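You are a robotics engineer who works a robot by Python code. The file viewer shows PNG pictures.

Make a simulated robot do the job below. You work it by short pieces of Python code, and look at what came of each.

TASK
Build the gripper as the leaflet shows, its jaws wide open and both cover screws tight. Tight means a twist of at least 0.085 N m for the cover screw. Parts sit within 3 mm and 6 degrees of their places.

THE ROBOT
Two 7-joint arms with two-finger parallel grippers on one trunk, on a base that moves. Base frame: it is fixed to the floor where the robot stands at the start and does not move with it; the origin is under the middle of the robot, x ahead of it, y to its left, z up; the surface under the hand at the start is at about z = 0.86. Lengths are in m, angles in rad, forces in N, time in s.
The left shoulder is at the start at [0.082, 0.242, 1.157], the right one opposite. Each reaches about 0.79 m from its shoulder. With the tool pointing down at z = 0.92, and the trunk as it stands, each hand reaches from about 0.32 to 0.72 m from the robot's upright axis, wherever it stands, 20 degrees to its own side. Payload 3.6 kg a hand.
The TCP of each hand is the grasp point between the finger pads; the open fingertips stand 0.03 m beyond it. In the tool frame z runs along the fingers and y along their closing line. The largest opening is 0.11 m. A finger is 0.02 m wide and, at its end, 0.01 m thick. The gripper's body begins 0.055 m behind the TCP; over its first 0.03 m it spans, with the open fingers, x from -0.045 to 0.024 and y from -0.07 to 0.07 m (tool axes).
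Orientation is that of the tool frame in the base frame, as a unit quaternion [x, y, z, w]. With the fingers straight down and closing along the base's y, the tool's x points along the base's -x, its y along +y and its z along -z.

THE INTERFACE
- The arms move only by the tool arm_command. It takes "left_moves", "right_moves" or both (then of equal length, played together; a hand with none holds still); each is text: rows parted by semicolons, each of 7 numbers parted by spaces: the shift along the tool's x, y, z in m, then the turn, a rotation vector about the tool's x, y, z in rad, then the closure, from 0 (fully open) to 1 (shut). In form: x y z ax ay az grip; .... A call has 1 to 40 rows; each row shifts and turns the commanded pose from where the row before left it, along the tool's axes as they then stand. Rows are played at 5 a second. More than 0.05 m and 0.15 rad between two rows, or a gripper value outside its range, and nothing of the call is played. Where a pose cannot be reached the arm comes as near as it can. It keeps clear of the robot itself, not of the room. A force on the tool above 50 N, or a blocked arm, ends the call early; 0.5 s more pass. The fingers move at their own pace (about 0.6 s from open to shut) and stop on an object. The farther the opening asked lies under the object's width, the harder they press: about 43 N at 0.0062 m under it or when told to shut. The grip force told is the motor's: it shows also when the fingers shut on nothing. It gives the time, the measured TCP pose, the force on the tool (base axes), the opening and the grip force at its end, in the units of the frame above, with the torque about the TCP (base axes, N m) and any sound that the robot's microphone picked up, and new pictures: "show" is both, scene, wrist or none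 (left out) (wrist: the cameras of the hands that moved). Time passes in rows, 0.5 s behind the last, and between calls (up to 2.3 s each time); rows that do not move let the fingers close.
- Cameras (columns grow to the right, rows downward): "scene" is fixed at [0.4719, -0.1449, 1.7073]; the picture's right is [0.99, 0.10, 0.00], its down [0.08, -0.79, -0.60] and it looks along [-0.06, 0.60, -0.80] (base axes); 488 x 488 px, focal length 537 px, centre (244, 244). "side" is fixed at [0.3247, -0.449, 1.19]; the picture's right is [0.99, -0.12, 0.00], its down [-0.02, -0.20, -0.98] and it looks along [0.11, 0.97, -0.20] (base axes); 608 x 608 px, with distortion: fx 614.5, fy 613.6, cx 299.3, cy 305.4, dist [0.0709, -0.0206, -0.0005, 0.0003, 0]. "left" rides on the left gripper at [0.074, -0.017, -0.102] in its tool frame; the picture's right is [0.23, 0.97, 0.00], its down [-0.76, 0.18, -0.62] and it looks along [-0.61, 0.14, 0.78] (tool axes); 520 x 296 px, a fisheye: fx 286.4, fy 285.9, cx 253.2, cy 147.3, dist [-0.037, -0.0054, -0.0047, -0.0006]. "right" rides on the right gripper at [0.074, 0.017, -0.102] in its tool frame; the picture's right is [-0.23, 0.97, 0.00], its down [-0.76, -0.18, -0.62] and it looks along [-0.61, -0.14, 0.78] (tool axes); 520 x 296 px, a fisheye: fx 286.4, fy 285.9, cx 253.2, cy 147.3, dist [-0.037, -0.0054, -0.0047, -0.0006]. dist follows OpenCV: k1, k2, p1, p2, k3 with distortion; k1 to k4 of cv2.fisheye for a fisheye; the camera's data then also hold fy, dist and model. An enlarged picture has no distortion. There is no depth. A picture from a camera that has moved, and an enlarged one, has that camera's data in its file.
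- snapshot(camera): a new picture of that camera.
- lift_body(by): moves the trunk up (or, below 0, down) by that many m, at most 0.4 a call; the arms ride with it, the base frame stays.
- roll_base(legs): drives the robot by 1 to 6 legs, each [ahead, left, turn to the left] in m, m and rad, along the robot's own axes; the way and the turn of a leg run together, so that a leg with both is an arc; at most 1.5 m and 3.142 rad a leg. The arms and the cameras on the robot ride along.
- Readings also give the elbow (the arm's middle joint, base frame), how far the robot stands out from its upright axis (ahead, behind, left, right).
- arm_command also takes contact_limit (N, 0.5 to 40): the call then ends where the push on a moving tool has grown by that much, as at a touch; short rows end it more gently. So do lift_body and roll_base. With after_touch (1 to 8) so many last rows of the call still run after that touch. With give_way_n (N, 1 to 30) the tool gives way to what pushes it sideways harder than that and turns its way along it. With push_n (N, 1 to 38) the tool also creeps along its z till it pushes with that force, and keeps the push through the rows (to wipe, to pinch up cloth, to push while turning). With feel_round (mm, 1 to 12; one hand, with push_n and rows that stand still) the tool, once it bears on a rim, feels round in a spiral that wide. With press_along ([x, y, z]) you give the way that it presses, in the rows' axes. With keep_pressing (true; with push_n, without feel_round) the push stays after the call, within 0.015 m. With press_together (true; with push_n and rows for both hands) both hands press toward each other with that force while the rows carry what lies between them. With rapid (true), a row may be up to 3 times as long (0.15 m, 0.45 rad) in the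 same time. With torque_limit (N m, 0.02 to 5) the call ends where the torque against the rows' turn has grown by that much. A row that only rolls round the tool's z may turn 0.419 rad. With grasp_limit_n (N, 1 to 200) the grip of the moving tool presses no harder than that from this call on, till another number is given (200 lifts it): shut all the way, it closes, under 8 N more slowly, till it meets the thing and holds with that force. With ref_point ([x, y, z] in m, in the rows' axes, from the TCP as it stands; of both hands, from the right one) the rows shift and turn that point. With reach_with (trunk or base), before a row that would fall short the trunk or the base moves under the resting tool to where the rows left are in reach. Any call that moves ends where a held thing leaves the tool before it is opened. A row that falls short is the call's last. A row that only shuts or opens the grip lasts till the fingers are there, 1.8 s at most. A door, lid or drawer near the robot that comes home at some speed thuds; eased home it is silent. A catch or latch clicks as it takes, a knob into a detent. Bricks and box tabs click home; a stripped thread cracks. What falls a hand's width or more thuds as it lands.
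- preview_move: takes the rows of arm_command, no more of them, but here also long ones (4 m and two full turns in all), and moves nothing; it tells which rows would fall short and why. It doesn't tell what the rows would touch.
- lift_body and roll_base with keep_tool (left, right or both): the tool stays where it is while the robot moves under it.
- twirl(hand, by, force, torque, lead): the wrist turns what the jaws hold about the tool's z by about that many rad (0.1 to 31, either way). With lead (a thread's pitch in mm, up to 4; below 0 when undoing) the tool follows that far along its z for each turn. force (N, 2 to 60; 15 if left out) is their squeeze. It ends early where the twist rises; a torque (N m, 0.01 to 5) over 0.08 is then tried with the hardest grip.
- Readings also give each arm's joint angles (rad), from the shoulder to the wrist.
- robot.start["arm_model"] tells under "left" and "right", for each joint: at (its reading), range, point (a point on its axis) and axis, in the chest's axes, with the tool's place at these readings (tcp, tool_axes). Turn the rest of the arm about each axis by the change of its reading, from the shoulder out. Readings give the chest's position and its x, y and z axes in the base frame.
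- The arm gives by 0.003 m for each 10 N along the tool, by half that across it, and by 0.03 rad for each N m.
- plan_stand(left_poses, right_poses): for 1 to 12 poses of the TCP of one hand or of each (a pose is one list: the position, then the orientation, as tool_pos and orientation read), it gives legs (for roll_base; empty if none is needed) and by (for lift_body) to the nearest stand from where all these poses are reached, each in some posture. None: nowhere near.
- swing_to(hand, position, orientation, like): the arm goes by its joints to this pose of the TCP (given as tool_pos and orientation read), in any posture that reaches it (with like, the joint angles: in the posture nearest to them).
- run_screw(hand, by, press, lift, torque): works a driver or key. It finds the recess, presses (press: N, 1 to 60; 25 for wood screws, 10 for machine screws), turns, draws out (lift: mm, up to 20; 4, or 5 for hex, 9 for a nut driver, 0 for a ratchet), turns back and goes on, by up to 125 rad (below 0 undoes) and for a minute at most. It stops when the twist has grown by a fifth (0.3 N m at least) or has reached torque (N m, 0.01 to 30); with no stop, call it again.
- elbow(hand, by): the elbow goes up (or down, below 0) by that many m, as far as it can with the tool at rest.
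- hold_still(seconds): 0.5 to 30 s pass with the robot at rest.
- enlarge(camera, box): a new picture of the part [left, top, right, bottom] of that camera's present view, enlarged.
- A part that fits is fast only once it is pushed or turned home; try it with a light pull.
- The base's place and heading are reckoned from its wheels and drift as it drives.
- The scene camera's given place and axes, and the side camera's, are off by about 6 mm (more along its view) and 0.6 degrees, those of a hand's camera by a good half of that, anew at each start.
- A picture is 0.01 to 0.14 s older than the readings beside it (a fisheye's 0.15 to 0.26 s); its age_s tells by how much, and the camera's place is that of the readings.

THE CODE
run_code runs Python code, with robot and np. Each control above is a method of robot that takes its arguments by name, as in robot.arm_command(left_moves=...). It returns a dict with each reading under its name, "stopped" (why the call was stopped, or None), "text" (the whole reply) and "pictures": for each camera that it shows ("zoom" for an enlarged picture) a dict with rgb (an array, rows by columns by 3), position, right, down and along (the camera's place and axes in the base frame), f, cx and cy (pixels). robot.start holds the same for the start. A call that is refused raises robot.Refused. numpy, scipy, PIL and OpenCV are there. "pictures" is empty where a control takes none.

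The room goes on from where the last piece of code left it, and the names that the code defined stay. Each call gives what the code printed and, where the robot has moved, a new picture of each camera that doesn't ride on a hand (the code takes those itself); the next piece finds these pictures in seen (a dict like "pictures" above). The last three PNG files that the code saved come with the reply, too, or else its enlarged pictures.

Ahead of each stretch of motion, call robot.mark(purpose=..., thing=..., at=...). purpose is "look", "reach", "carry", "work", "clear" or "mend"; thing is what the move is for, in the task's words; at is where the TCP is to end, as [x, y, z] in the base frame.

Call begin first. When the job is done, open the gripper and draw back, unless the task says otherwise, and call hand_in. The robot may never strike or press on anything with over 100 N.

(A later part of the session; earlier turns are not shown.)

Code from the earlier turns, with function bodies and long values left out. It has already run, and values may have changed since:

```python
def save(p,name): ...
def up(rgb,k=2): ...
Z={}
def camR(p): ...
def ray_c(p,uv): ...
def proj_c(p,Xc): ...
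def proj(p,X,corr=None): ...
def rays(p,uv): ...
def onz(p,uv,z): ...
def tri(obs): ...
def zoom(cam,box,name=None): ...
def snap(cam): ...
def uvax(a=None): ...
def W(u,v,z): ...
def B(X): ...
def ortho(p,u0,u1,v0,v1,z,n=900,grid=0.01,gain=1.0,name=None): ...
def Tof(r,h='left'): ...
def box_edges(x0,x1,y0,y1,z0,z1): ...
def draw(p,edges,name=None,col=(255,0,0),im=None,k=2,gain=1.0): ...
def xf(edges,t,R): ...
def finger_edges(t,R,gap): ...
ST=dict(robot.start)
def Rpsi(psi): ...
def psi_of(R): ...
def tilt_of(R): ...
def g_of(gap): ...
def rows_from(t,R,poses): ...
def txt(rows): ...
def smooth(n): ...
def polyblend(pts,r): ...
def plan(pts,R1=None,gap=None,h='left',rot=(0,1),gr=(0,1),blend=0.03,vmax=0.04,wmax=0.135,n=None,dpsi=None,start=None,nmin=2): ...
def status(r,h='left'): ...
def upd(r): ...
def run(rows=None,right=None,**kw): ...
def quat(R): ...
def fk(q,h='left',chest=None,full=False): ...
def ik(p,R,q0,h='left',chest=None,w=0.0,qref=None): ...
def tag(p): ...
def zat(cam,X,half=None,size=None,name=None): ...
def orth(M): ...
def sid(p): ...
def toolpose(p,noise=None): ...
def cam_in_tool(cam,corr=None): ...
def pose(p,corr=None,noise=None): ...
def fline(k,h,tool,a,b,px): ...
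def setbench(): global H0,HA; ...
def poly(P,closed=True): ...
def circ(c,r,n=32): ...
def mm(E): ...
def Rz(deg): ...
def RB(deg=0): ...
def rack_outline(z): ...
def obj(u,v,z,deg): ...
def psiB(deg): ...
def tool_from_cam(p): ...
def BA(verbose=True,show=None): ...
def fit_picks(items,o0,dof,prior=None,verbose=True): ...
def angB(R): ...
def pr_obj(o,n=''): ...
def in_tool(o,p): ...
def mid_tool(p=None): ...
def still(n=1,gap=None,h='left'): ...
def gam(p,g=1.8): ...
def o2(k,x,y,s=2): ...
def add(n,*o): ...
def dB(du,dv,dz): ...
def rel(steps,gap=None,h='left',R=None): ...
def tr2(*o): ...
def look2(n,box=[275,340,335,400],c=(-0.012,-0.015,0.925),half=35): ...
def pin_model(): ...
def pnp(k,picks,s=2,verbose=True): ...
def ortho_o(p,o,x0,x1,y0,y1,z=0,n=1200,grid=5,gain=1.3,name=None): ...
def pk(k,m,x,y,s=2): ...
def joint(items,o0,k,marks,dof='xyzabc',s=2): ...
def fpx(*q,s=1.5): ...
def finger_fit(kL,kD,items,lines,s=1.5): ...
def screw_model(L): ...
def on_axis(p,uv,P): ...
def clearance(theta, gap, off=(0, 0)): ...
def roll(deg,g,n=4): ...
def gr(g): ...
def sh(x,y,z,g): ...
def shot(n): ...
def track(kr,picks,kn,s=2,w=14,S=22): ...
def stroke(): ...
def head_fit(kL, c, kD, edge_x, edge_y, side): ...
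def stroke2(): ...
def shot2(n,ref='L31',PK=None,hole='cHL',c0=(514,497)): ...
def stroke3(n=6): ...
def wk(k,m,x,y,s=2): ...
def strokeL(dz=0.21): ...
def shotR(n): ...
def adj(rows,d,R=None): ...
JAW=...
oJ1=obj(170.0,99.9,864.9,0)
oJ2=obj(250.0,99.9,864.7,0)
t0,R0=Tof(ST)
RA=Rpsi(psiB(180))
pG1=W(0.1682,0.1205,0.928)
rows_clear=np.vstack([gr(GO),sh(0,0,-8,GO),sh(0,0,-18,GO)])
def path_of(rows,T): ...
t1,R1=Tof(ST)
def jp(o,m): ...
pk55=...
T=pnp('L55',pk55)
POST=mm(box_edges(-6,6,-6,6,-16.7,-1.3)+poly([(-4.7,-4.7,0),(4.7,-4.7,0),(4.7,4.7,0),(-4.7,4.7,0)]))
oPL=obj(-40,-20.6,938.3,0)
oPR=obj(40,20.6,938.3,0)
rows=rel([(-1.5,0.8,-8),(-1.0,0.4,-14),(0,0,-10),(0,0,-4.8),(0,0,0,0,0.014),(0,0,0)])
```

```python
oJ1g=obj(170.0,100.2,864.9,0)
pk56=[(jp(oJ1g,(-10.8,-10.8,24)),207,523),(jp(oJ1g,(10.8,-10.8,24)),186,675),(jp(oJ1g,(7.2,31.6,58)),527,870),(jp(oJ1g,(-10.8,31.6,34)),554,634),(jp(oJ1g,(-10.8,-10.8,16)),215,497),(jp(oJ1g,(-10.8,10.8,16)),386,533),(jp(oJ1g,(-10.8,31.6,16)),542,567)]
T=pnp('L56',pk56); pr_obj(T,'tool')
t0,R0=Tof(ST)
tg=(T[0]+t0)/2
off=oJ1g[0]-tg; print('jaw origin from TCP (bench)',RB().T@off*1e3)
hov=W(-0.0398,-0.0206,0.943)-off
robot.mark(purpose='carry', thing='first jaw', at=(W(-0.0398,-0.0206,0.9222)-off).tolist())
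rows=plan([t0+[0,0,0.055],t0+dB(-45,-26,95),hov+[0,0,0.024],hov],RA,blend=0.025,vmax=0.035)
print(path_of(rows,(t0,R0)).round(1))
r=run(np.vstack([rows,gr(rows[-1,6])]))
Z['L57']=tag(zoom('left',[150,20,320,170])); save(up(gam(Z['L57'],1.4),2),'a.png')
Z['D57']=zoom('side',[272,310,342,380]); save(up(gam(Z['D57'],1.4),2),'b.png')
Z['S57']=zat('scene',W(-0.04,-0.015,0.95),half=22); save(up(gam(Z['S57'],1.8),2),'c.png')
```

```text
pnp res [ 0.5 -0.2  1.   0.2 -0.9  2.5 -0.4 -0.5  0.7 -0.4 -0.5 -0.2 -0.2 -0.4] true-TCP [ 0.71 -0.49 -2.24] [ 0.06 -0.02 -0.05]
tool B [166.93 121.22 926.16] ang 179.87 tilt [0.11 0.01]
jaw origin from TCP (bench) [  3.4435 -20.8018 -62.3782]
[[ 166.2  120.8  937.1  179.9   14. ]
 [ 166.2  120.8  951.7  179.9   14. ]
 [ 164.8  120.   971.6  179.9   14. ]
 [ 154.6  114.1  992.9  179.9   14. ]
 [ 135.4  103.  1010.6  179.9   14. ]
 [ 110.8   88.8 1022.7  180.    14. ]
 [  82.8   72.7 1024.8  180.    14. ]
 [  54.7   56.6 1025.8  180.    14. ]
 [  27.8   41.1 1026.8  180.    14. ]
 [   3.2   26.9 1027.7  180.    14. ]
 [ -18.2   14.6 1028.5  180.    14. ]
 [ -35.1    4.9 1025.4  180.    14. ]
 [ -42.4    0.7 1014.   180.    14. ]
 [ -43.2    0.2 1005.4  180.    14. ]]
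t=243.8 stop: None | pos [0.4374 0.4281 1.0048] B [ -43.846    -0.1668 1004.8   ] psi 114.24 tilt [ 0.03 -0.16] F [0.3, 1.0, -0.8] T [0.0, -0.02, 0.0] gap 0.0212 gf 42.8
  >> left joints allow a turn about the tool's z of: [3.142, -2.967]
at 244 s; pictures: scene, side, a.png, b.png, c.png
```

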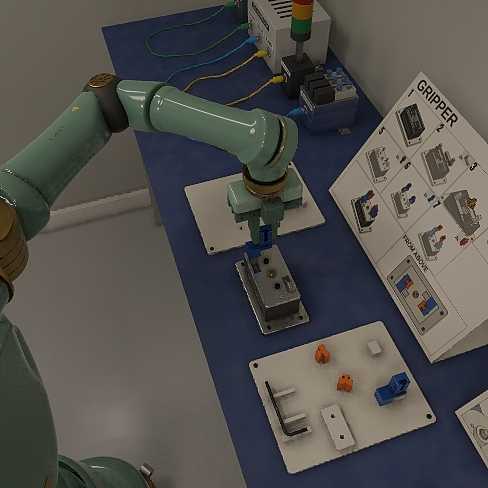

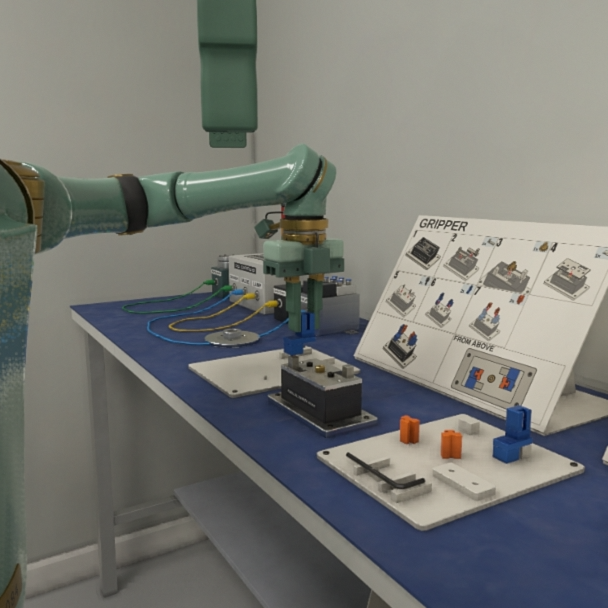

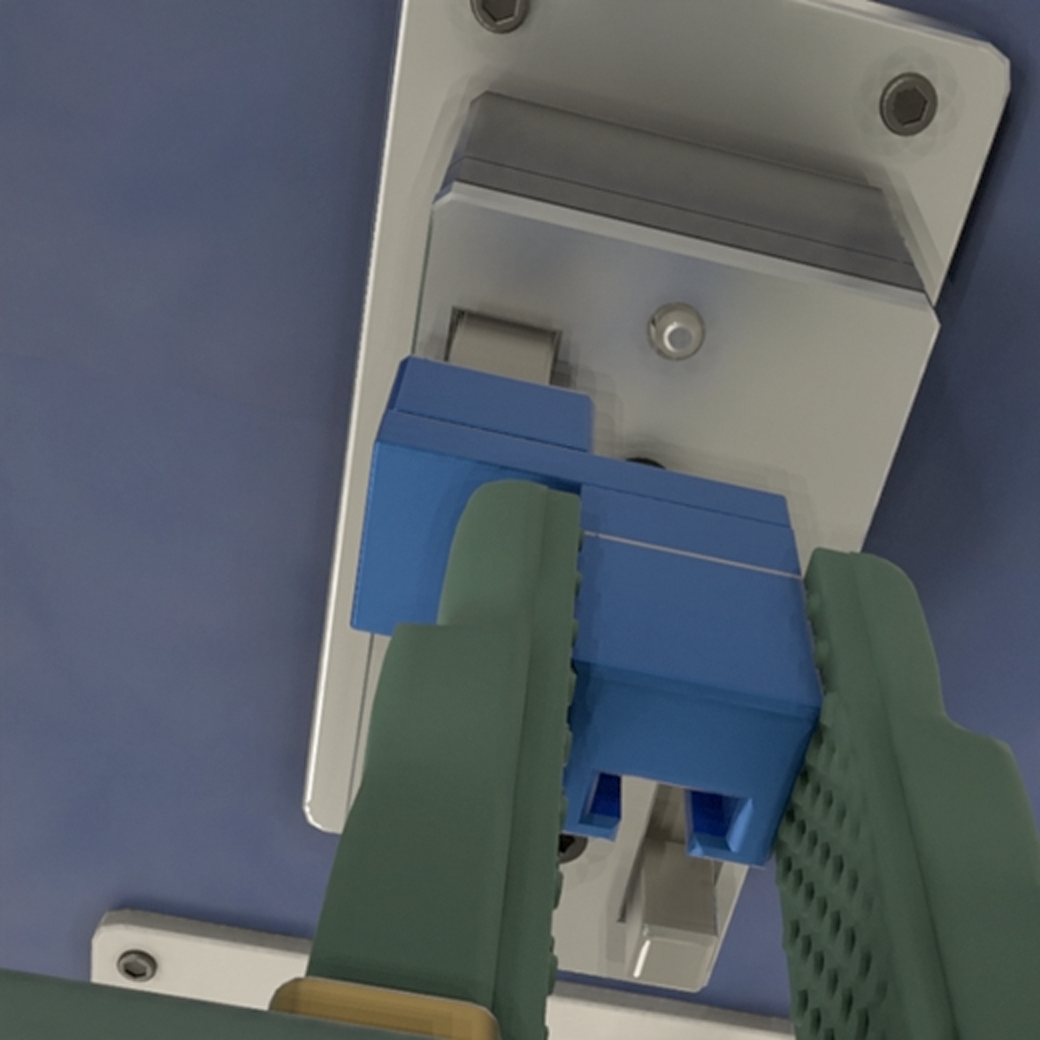

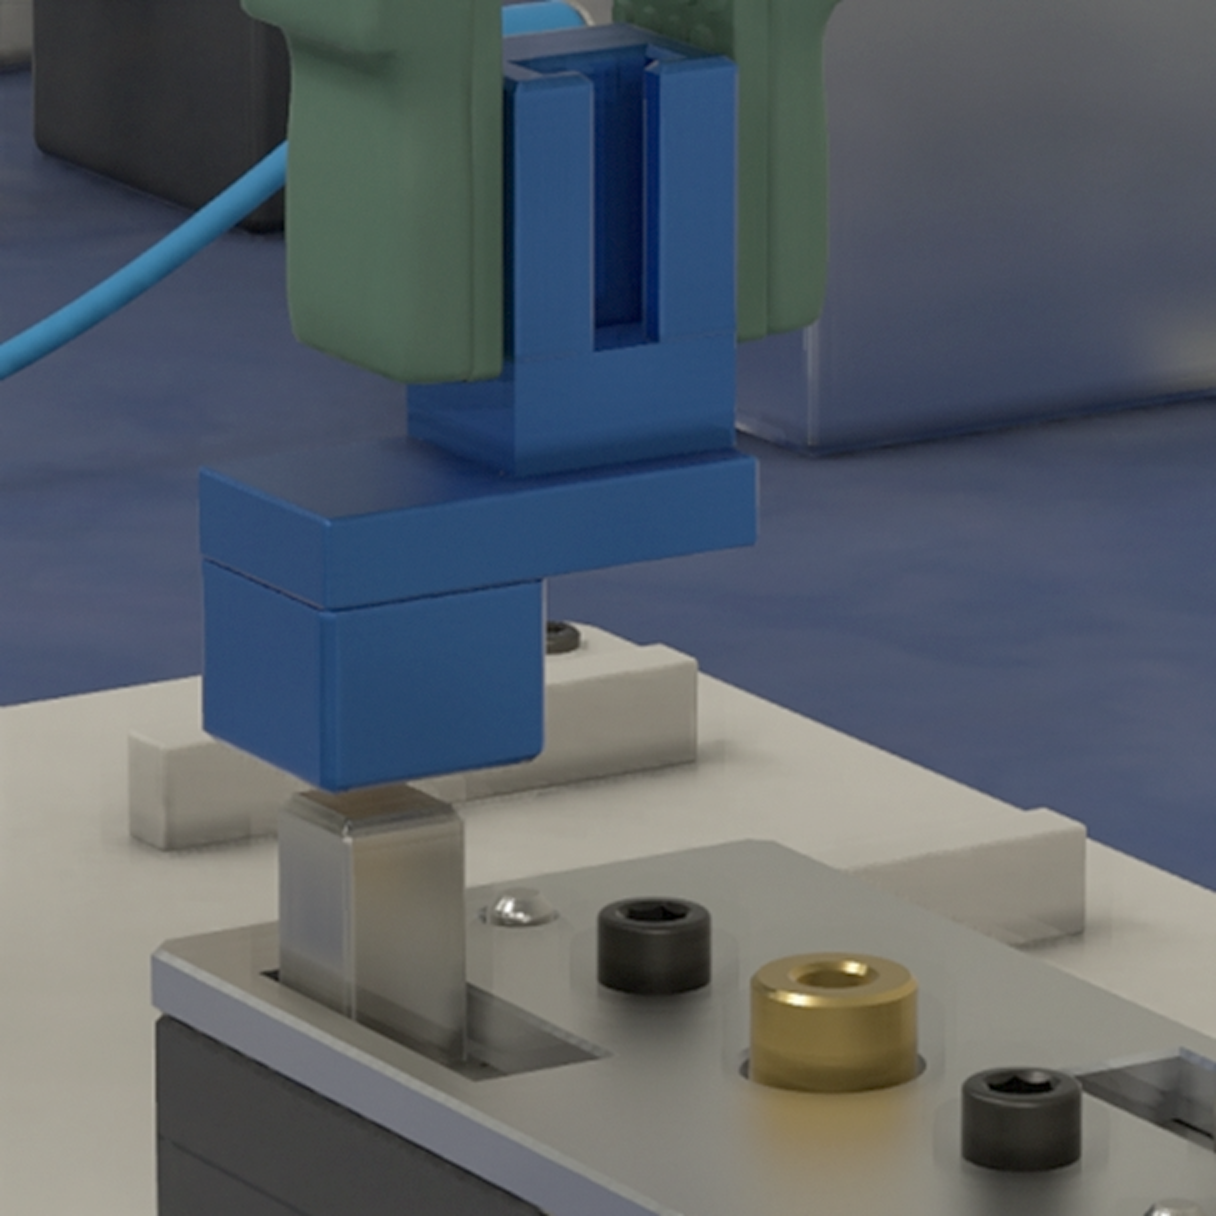

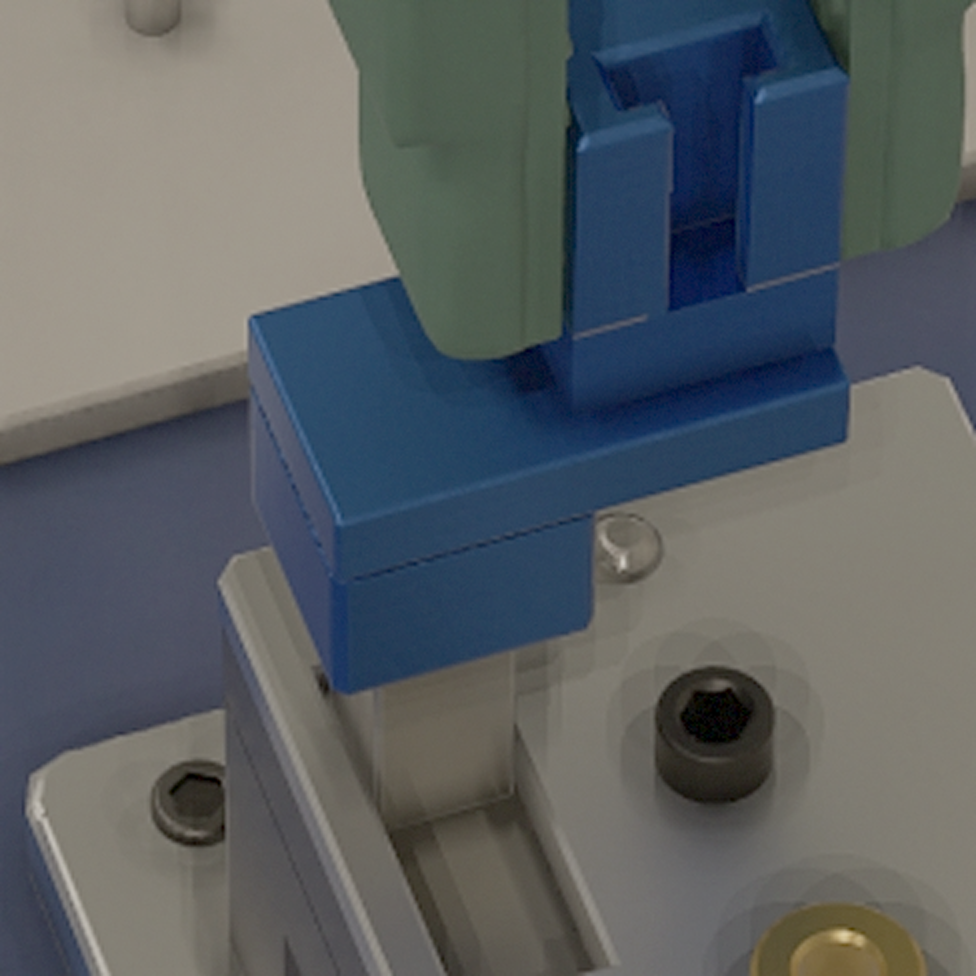

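```python
it=[pk('D57',(-10.8,-10.8,24),199,467),pk('D57',(10.8,-10.8,24),329,517),pk('D57',(10.8,31.6,24),758,457),pk('D57',(10.8,31.6,16),758,544),pk('D57',(10.8,-10.8,16),329,612),pk('D57',(-10.8,-10.8,16),201,558),pk('D57',(7.2,31.6,58),738,60),pk('D57',(7.2,9.6,24),516,476),
    pk('S57',(-10.8,-10.8,24),249,318),pk('S57',(10.8,-10.8,24),338,527),pk('S57',(10.8,31.6,24),851,383),pk('S57',(10.8,31.6,16),848,439),pk('S57',(10.8,-10.8,16),337,584),pk('S57',(7.2,9.6,34),573,337),pk('S57',(7.2,31.6,34),839,265),pk('S57',(7.2,31.6,58),848,70),pk('S57',(7.2,9.6,58),578,146)]
o=fit_picks(it,obj(-39.8,-20.6,943,0),'xyzabc'); pr_obj(o,'jaw')
oPL=obj(-39.8,-20.6,938.0,0)
save(draw(Z['D57'],xf(JAW,*o)+xf(POST,*oPL),gain=1.4),'a.png'); save(draw(Z['S57'],xf(JAW,*o)+xf(POST,*oPL),gain=1.8),'b.png')
```

```text
res [-0.8 -0.6 -0.6  0.9 -0.4 -1.5 -0.6  0.7 -0.4  0.2 -1.5 -0.2 -1.5 -2.8 -0.8  1.2  0.  -0.3  1.1 -1.6  0.6 -1.2  0.4  2.   1.7  1.   0.4  1.9  0.5  0.9  1.1
  0.1  0.2 -0.6]
jaw B [-38.97 -21.02 942.18] ang 0.41 tilt [-0.39  0.25]
at 244 s; pictures: a.png, b.png
```

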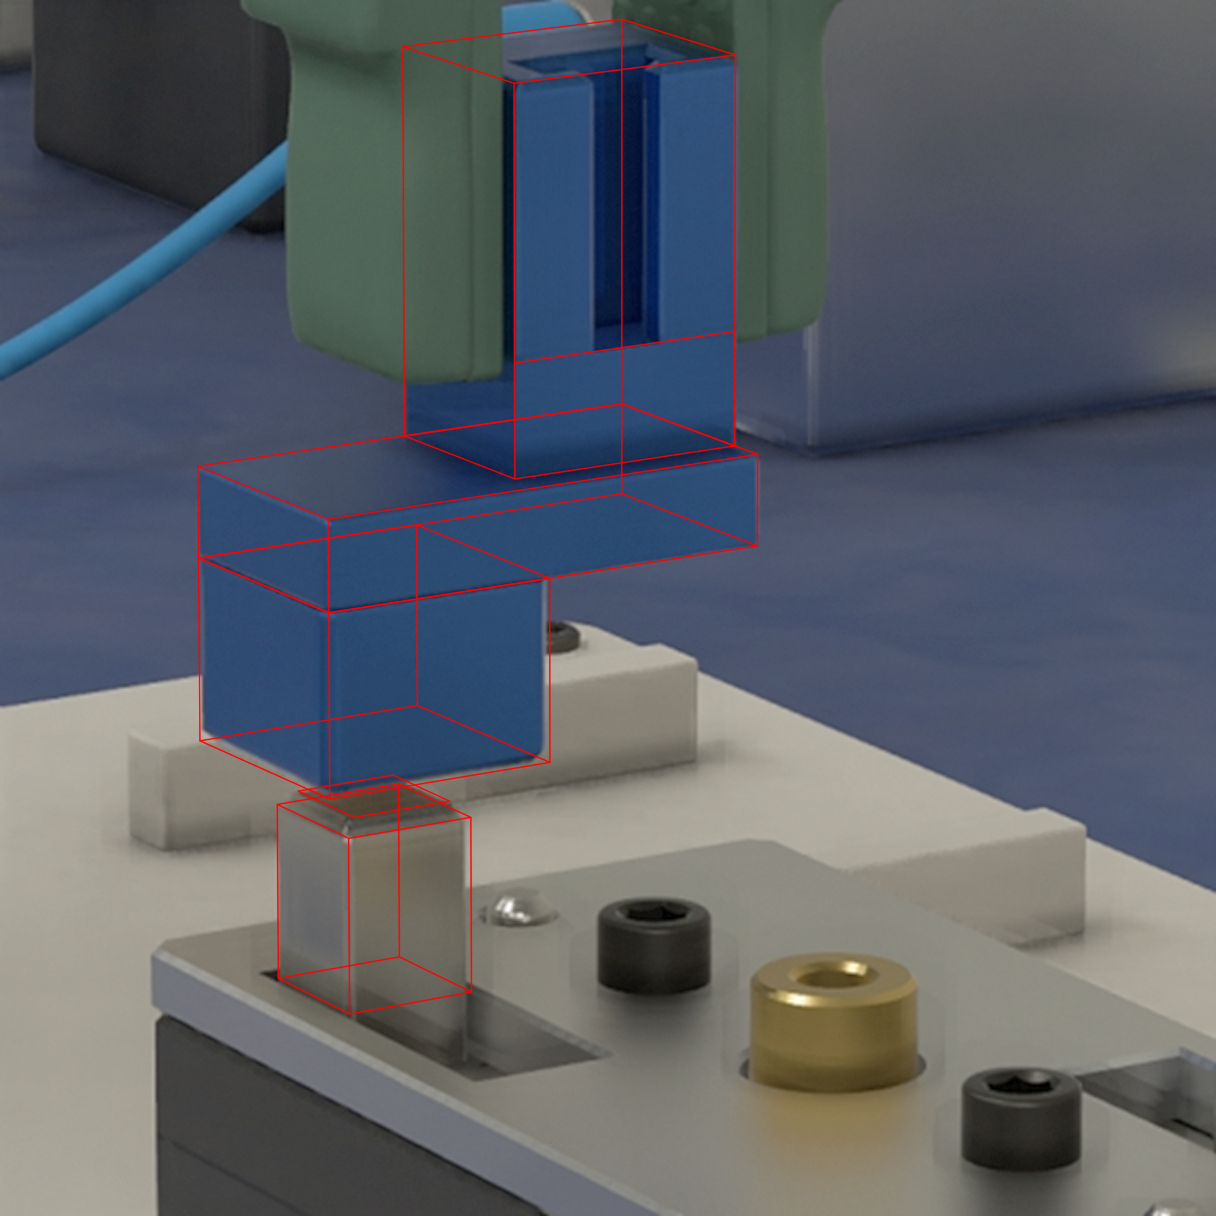

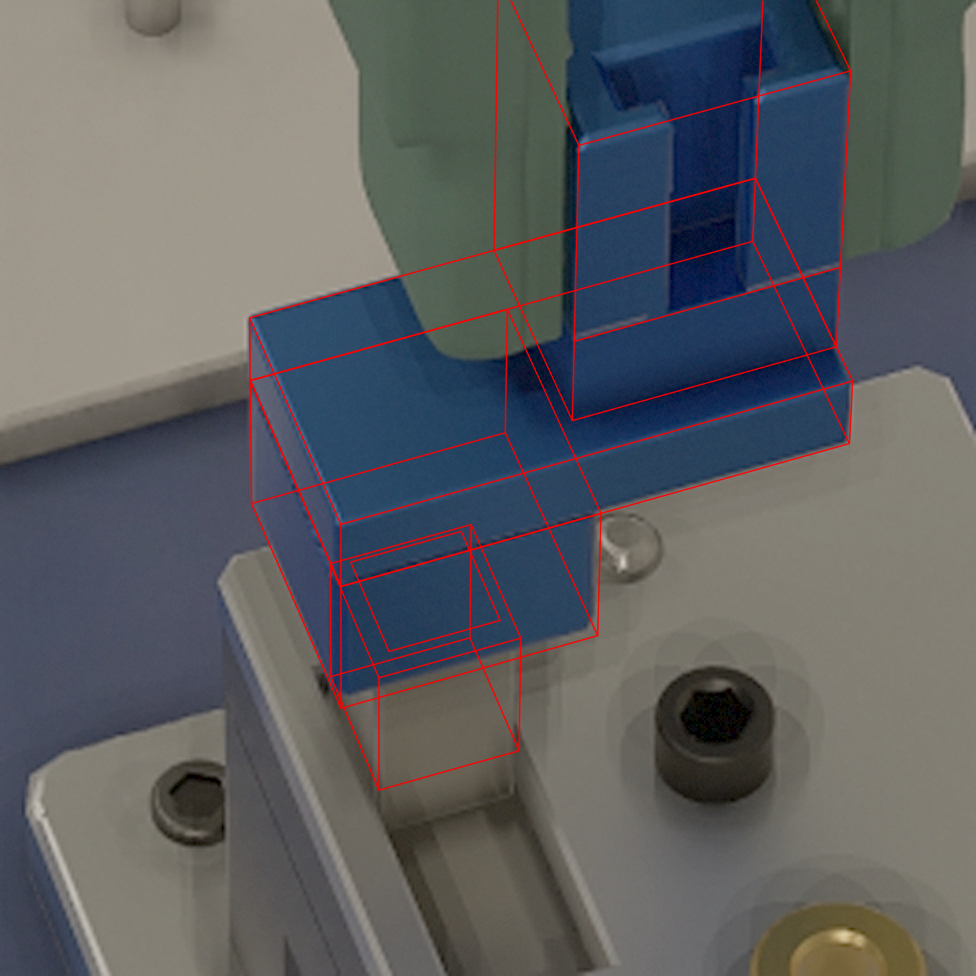

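```python
rows=rel([(-0.9,0.3,-1.5)]+[(0,0,-2)]*3+[(0,0,-3)]*5)
r=run(rows,contact_limit=7)
Z['D58']=zoom('side',[272,320,342,390]); save(draw(Z['D58'],xf(JAW,*obj(-39.9,-20.7,922.2,0)),gain=1.4),'a.png')
Z['L58']=tag(zoom('left',[150,20,320,170])); save(up(gam(Z['L58'],1.4),1.5),'b.png')
```

```text
t=245.9 stop: None | pos [0.4387 0.428  0.9849] B [-43.2196   0.9768 984.9   ] psi 114.24 tilt [-0.03 -0.25] F [-1.8, -1.8, 3.4] T [-0.11, 0.11, 0.0] gap 0.0212 gf 42.3
  >> left joints allow a turn about the tool's z of: [3.142, -2.967] / heard: snap
at 246 s; pictures: scene, side, a.png, b.png
```

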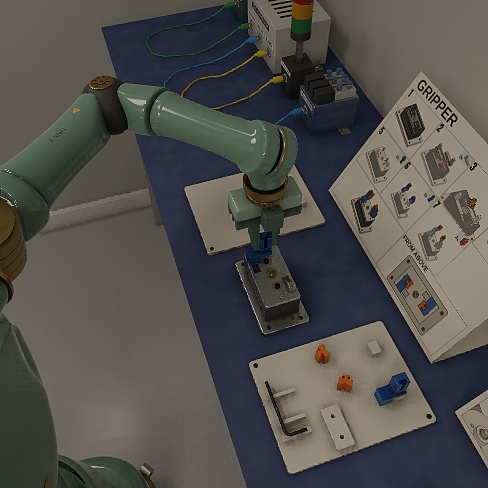

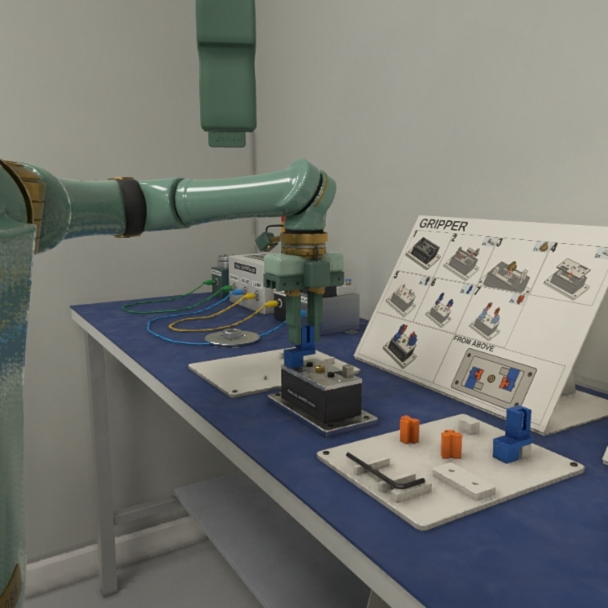

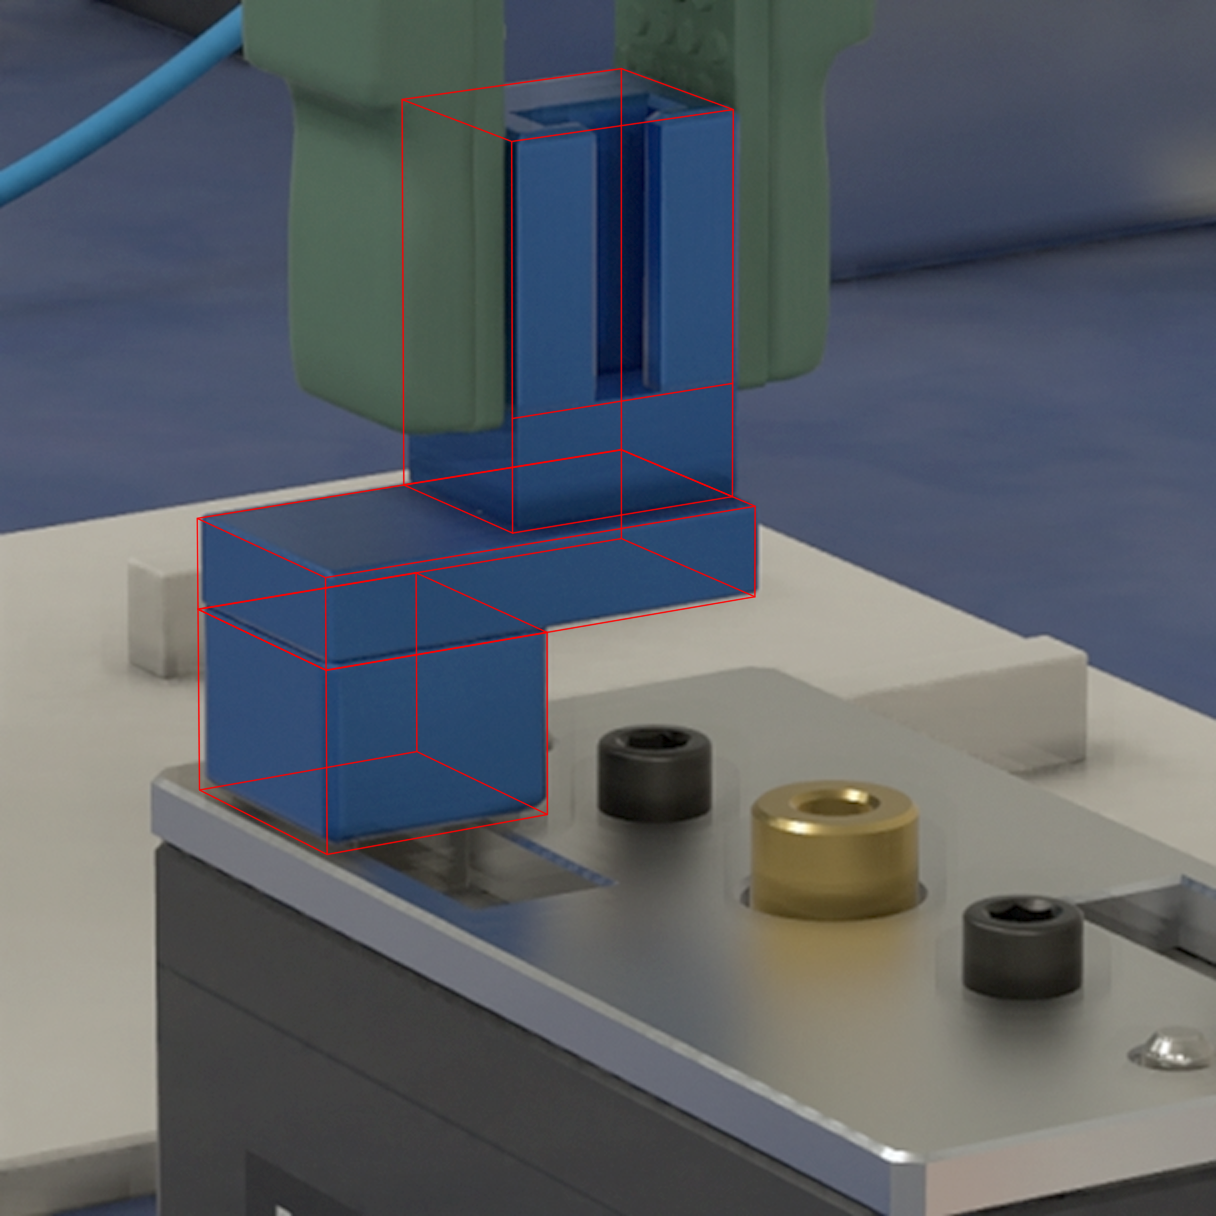

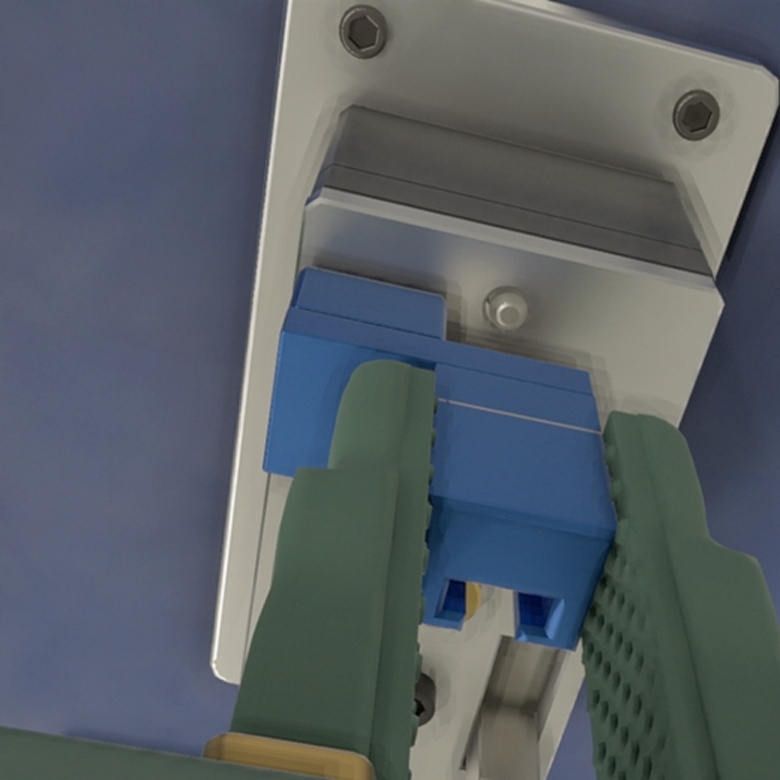

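```python
robot.mark(purpose='work', thing='first jaw', at=(Tof(ST)[0]+[0,0,0.001]).tolist())
r=run(np.vstack([rel([(0,0,1.2)]*3),still(2)]),contact_limit=7)
print(r.get('left_mean force'))
Z['D59']=zoom('side',[272,320,342,390]); save(draw(Z['D59'],xf(JAW,*obj(-39.9,-20.7,922.2,0)),gain=1.4),'a.png')
```

```text
t=247.0 stop: None | pos [0.4386 0.4279 0.9853] B [-43.1697   0.8445 985.3   ] psi 114.24 tilt [-0.06 -0.1 ] F [-1.2, -0.3, -3.5] T [0.0, 0.07, 0.0] gap 0.0212 gf 42.5
  >> left joints allow a turn about the tool's z of: [3.142, -2.967]
[-1.5, -0.87, -3.27]
at 247 s; pictures: scene, side, a.png
```

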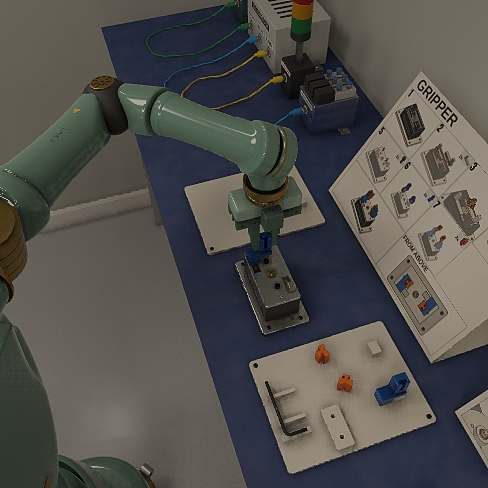

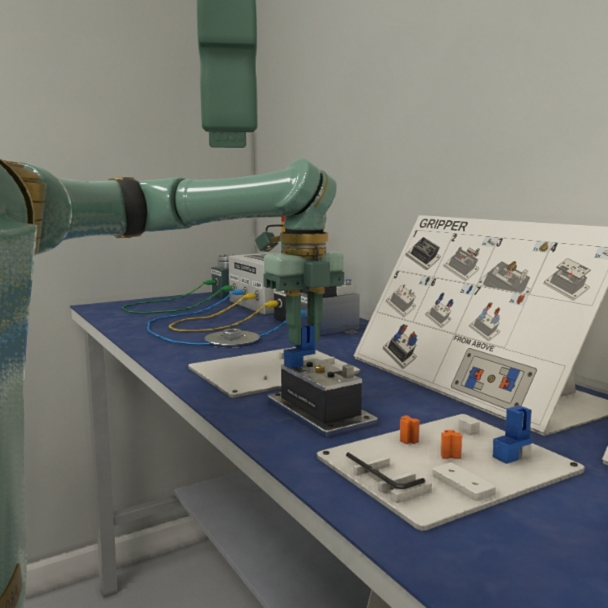

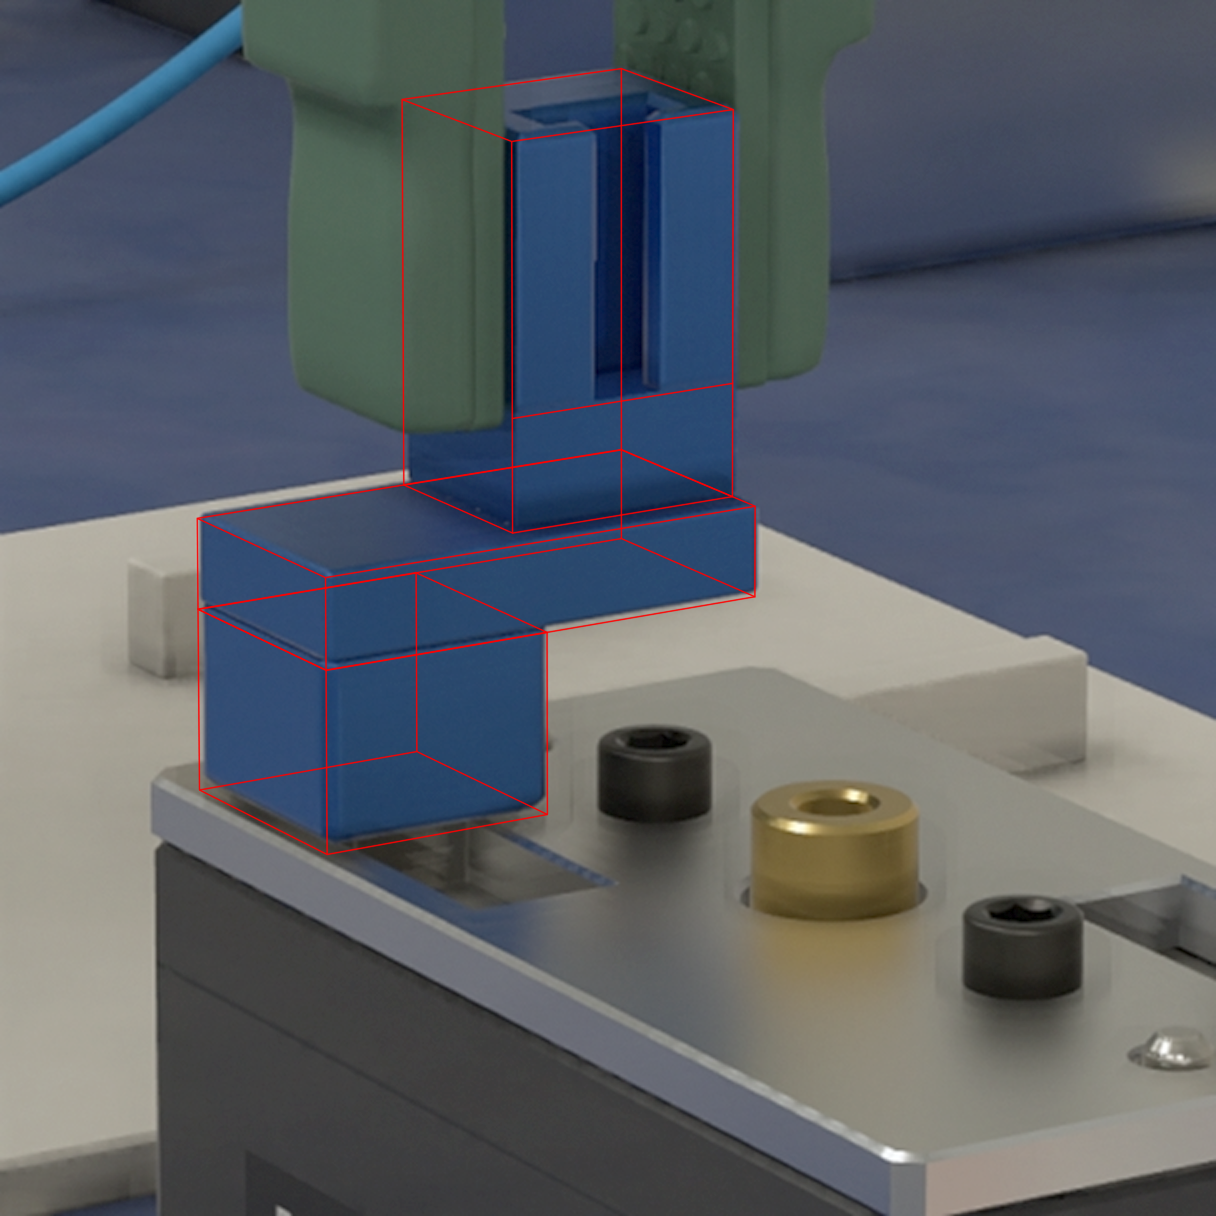

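```python
print(ST['left_joint angles'])
t0,R0=Tof(ST)
pG2=W(0.2482,0.1205,0.928); pP2=W(0.0418,0.0,0.9855)
def seq(points):
    poses=[(p,Rpsi(psiB(a)),0.7) for p,a in points]; return rows_from(t0,R0,poses)
for name,pts in {'180->0':[(t0+[0,0,.04],180),(pG2+[0,0,.04],180),(pG2,180),(pG2+[0,0,.1],150),((pG2+pP2)/2+[0,0,.07],90),(pP2+[0,0,.03],0),(pP2,0)],
                 '360->180':[(t0+[0,0,.04],180),((pG2+pP2)/2+[0,0,.07],270),(pG2+[0,0,.04],360),(pG2,360),(pG2+[0,0,.1],330),((pG2+pP2)/2+[0,0,.07],270),(pP2+[0,0,.03],180),(pP2,180)],
                 '0->180':[(t0+[0,0,.04],180),((pG2+pP2)/2+[0,0,.07],90),(pG2+[0,0,.04],0),(pG2,0),(pG2+[0,0,.1],30),((pG2+pP2)/2+[0,0,.07],90),(pP2+[0,0,.03],180),(pP2,180)]}.items():
    print(name, robot.preview_move(left_moves=txt(seq(pts)))['text'])
    q=np.array(ST['left_joint angles'])
    for p,a in pts:
        q,e=ik(p,Rpsi(psiB(a)),q,w=0.02); print('   ',a,q.round(2),round(e,4))
```

```text
[1.541, 1.361, -1.292, 1.871, 2.244, -2.046, 0.04]
180->0 every row is in reach
    180 [ 1.64  1.35 -1.29  1.85  2.37 -2.19  0.13] 0.0001
    180 [ 1.68  0.25 -1.4   0.64  2.06 -1.98 -0.12] 0.0015
    180 [ 1.62  0.24 -1.41  0.61  2.   -1.88 -0.18] 0.0001
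    150 [ 1.77  0.23 -1.33  0.59  2.12 -2.15 -0.57] 0.0002
    90 [ 1.61  0.72 -1.18  1.41  2.3  -2.35 -1.19] 0.0003
    0 [ 1.16  0.97 -0.65  1.84  2.62 -2.83 -2.35] 0.0006
    0 [ 1.02  0.92 -0.55  1.85  2.53 -2.85 -2.37] 0.0001
360->180 every row is in reach
    180 [ 1.64  1.35 -1.29  1.85  2.37 -2.19  0.13] 0.0001
    270 [ 1.9   0.75 -1.65  1.41  2.33 -1.98  1.73] 0.0005
    360 [ 1.81  0.24 -1.84  0.63  2.37 -1.79  2.92] 0.0006
    360 [ 1.75  0.23 -1.85  0.61  2.32 -1.7   2.87] 0.0
    330 [ 1.88  0.23 -1.75  0.59  2.41 -1.96  2.47] 0.0002
    270 [ 1.84  0.75 -1.55  1.41  2.32 -2.05  1.78] 0.0004
    180 [ 1.6   1.13 -1.25  1.84  2.35 -2.21  0.34] 0.0005
    180 [ 1.51  1.13 -1.24  1.85  2.24 -2.13  0.29] 0.0001
0->180 left hand would fall short: row 3, 4, 5 (row 3: joint 7 at its end (1 is at the shoulder); short by 0.007 m and 0.087 rad; another posture of the arm reaches the last pose; with reach_with the robot looks for a place from which the rows are in reach)
    180 [ 1.64  1.35 -1.29  1.85  2.37 -2.19  0.13] 0.0001
    90 [ 1.51  0.68 -1.01  1.41  2.32 -2.54 -1.07] 0.0005
    0 [ 1.41  0.16 -0.57  0.82  1.58 -2.46 -3.  ] 0.1465
    0 [ 1.35  0.21 -0.68  0.88  1.57 -2.34 -3.  ] 0.2441
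    30 [ 1.61  0.12 -0.65  0.59  1.65 -2.45 -2.57] 0.0002
    90 [ 1.63  0.72 -1.21  1.41  2.3  -2.33 -1.2 ] 0.0006
    180 [ 1.75  1.14 -1.45  1.84  2.33 -2.1   0.27] 0.0005
    180 [ 1.68  1.15 -1.45  1.85  2.23 -2.01  0.22] 0.0001
at 247 s; pictures: scene, side
```

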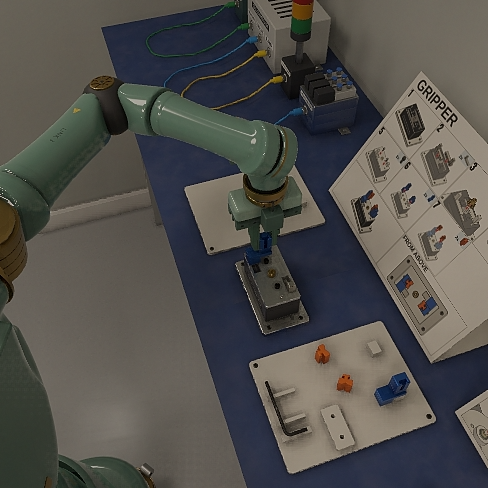

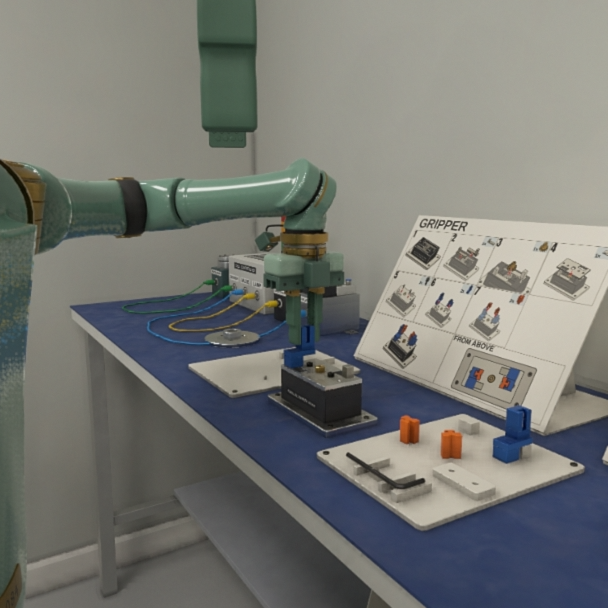

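```python
g38=g_of(0.038)
robot.mark(purpose='clear', thing='first jaw', at=(t0+[0,0,0.026]).tolist())
r=run(np.vstack([gr(g38),sh(0,0,-8,g38),sh(0,0,-18,g38)]))
robot.mark(purpose='reach', thing='second jaw', at=pG2.tolist())
t1,R1=Tof(ST)
rows=plan([t1+dB(14,0,14),W(0.2482,0.1205,0.992),W(0.2482,0.1205,0.964)],RA,blend=0.025,vmax=0.04)
print(path_of(rows,(t1,R1)).round(1))
r=run(np.vstack([rows,gr(rows[-1,6])]))
Z['L60']=tag(zoom('left',[170,0,370,170])); save(up(gam(Z['L60'],1.4),2),'a.png')
Z['D60']=zoom('side',[477,370,557,450]); save(draw(Z['D60'],finger_edges(*Tof(ST),0.038)+xf(JAW,*oJ2),k=1.5,gain=1.4),'b.png')
Z['JLd']=zoom('side',[272,320,342,390]); Z['JLs']=zat('scene',W(-0.04,-0.005,0.955),half=24)
```

```text
t=248.2 stop: None | pos [0.4385 0.4293 1.0118] B [ -44.4867    1.3298 1011.8   ] psi 114.40 tilt [0. 0.] F [-0.4, -0.4, -0.5] T [0.01, -0.02, 0.0] gap 0.0385 gf 0.1
  >> left joints allow a turn about the tool's z of: [3.491, -2.967]
[[ -36.4    2.  1018.   180.1   38. ]
 [ -20.4    6.2 1023.2  180.1   38. ]
 [   1.9   15.2 1021.9  180.1   38. ]
 [  29.    26.8 1018.6  180.1   38. ]
 [  59.9   40.  1014.8  180.1   38. ]
 [  93.3   54.3 1010.8  180.    38. ]
 [ 127.5   68.9 1006.6  180.    38. ]
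 [ 160.8   83.1 1002.6  180.    38. ]
 [ 191.8   96.4  998.8  180.    38. ]
 [ 218.9  108.   995.6  180.    38. ]
 [ 239.8  116.9  989.1  180.    38. ]
 [ 247.6  120.3  974.2  180.    38. ]
 [ 248.2  120.5  964.   180.    38. ]]
t=251.3 stop: None | pos [0.6668 0.2123 0.9656] B [247.2677 120.0281 965.6   ] psi 114.24 tilt [-0.06 -0.1 ] F [0.1, -0.2, 0.2] T [0.0, -0.01, 0.02] gap 0.0385 gf 0.0
  >> left joints allow a turn about the tool's z of: [2.967, -3.142]
at 251 s; pictures: scene, side, a.png, b.png
```

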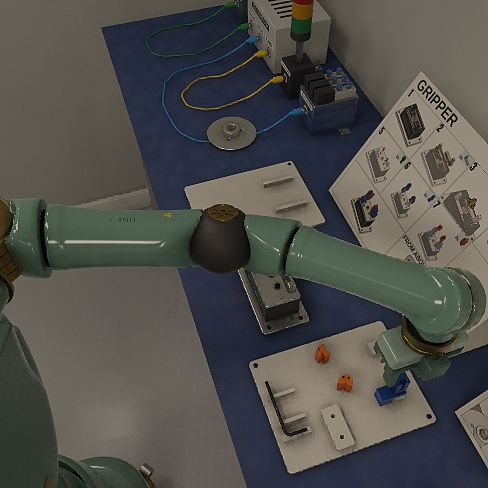

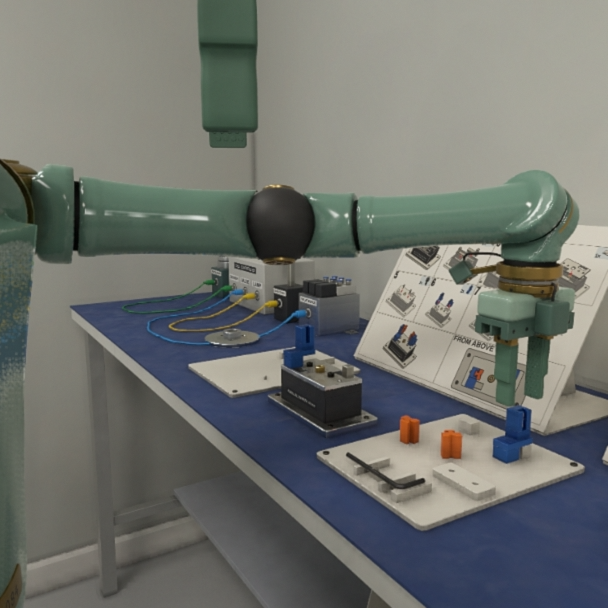

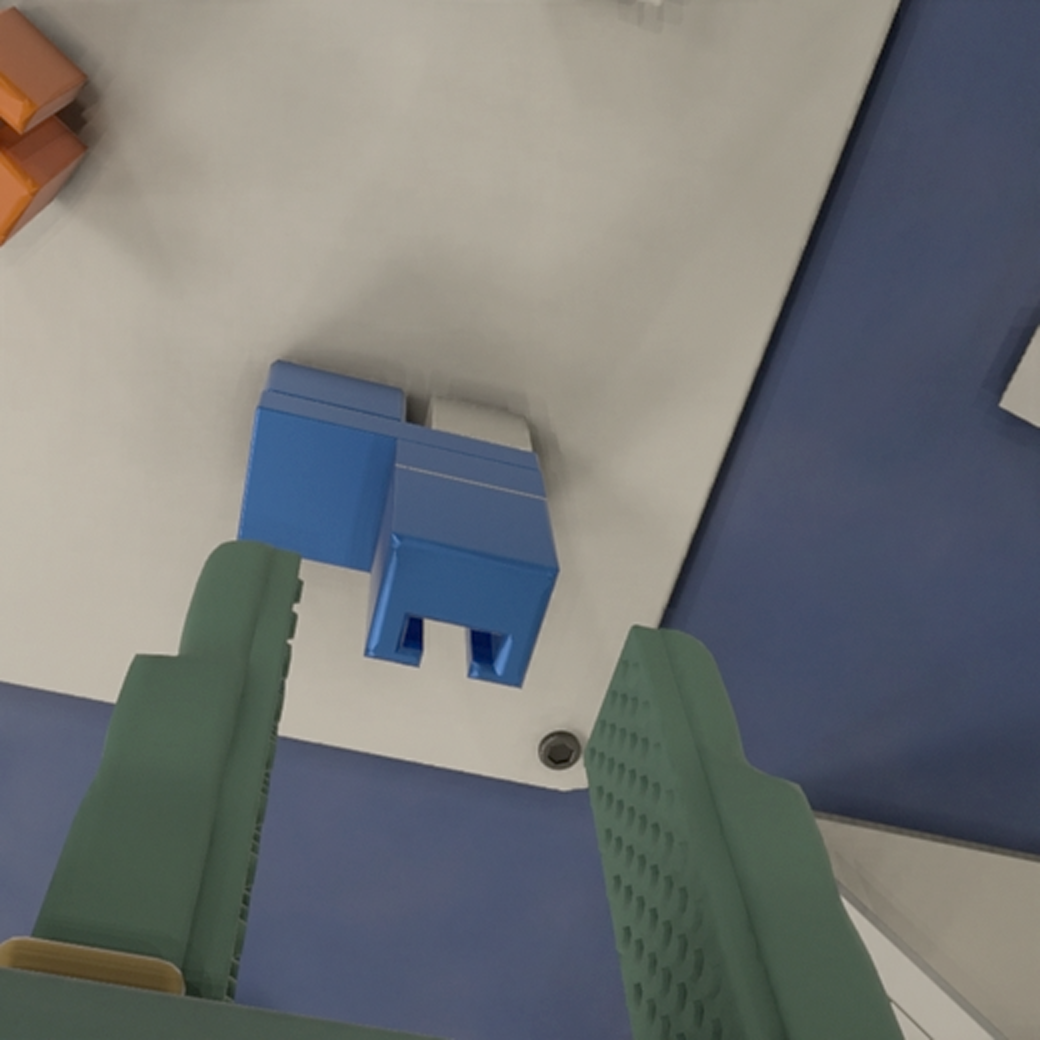

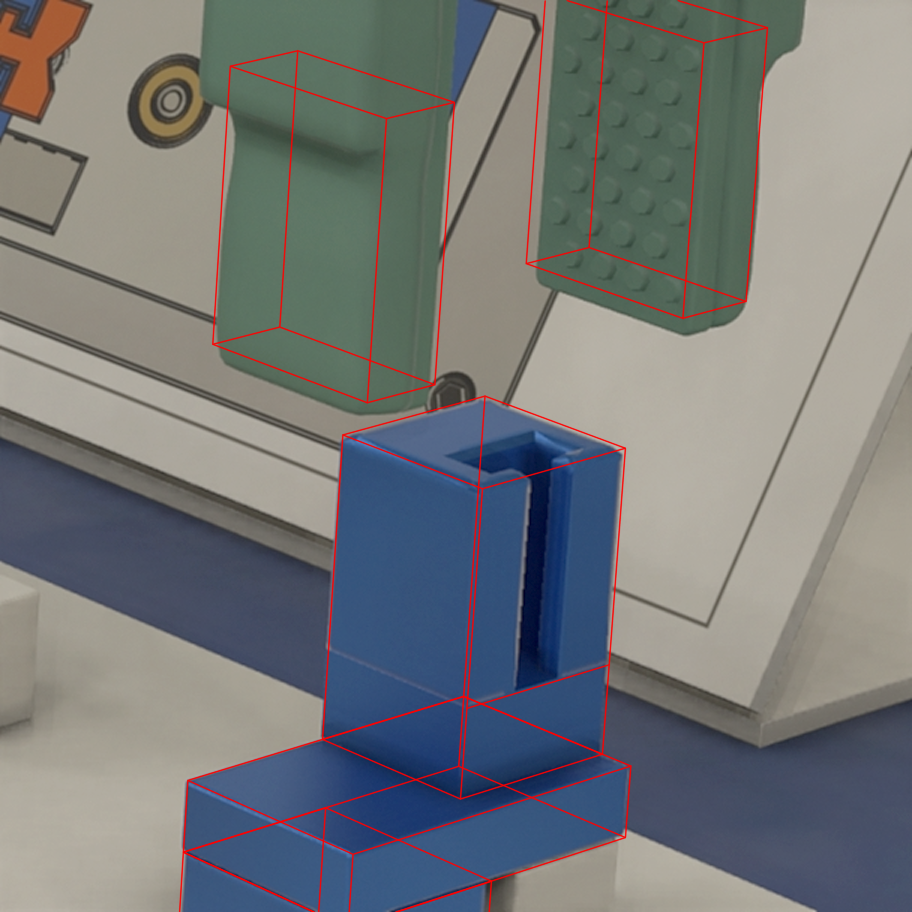

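```python
pk60=[(jp(oJ2,(-10.8,-10.8,24)),258,406),(jp(oJ2,(-10.8,9.6,58)),393,534),(jp(oJ2,(-10.8,31.6,58)),560,569),(jp(oJ2,(7.2,31.6,58)),522,688),(jp(oJ2,(7.2,9.6,58)),364,657),(jp(oJ2,(-10.8,9.6,34)),396,465),(jp(oJ2,(-10.8,31.6,34)),546,498)]
T=pnp('L60',pk60); pr_obj(T,'tool')
d=B(pG2)*1e3-B(T[0])*1e3; print(d)
du,dv=float(np.clip(d[0],-2,2)),float(np.clip(d[1],-2,2))
rows=rel([(du*.6,dv*.6,-8),(du*.4,dv*.4,-14),(0,0,-10),(0,0,-4.5),(0,0,0,0,0.014),(0,0,0)])
r=run(rows)
Z['L61']=tag(zoom('left',[170,0,370,170])); save(up(gam(Z['L61'],1.4),2),'a.png')
Z['D61']=zoom('side',[477,385,557,465]); save(draw(Z['D61'],xf(JAW,*oJ2),k=1.5,gain=1.4),'b.png')
```

```text
pnp res [ 0.6  0.  -0.2  0.   0.   0.8 -0.1  0.5  0.1  0.1 -0.2 -1.  -0.2 -0.6] true-TCP [-0.61 -1.08  0.04] [0.04 0.04 0.02]
tool B [248.   119.03 965.64] ang 179.94 tilt [ 0.01 -0.11]
[  0.1963   1.4711 -37.6406]
t=253.5 stop: None | pos [0.6685 0.2105 0.9268] B [249.608  120.8362 926.8   ] psi 114.08 tilt [-0.25  0.03] F [-0.7, 0.7, 0.9] T [-0.01, 0.02, -0.05] gap 0.0214 gf 43.1
  >> left joints allow a turn about the tool's z of: [2.793, -3.142]
at 254 s; pictures: scene, side, a.png, b.png
```

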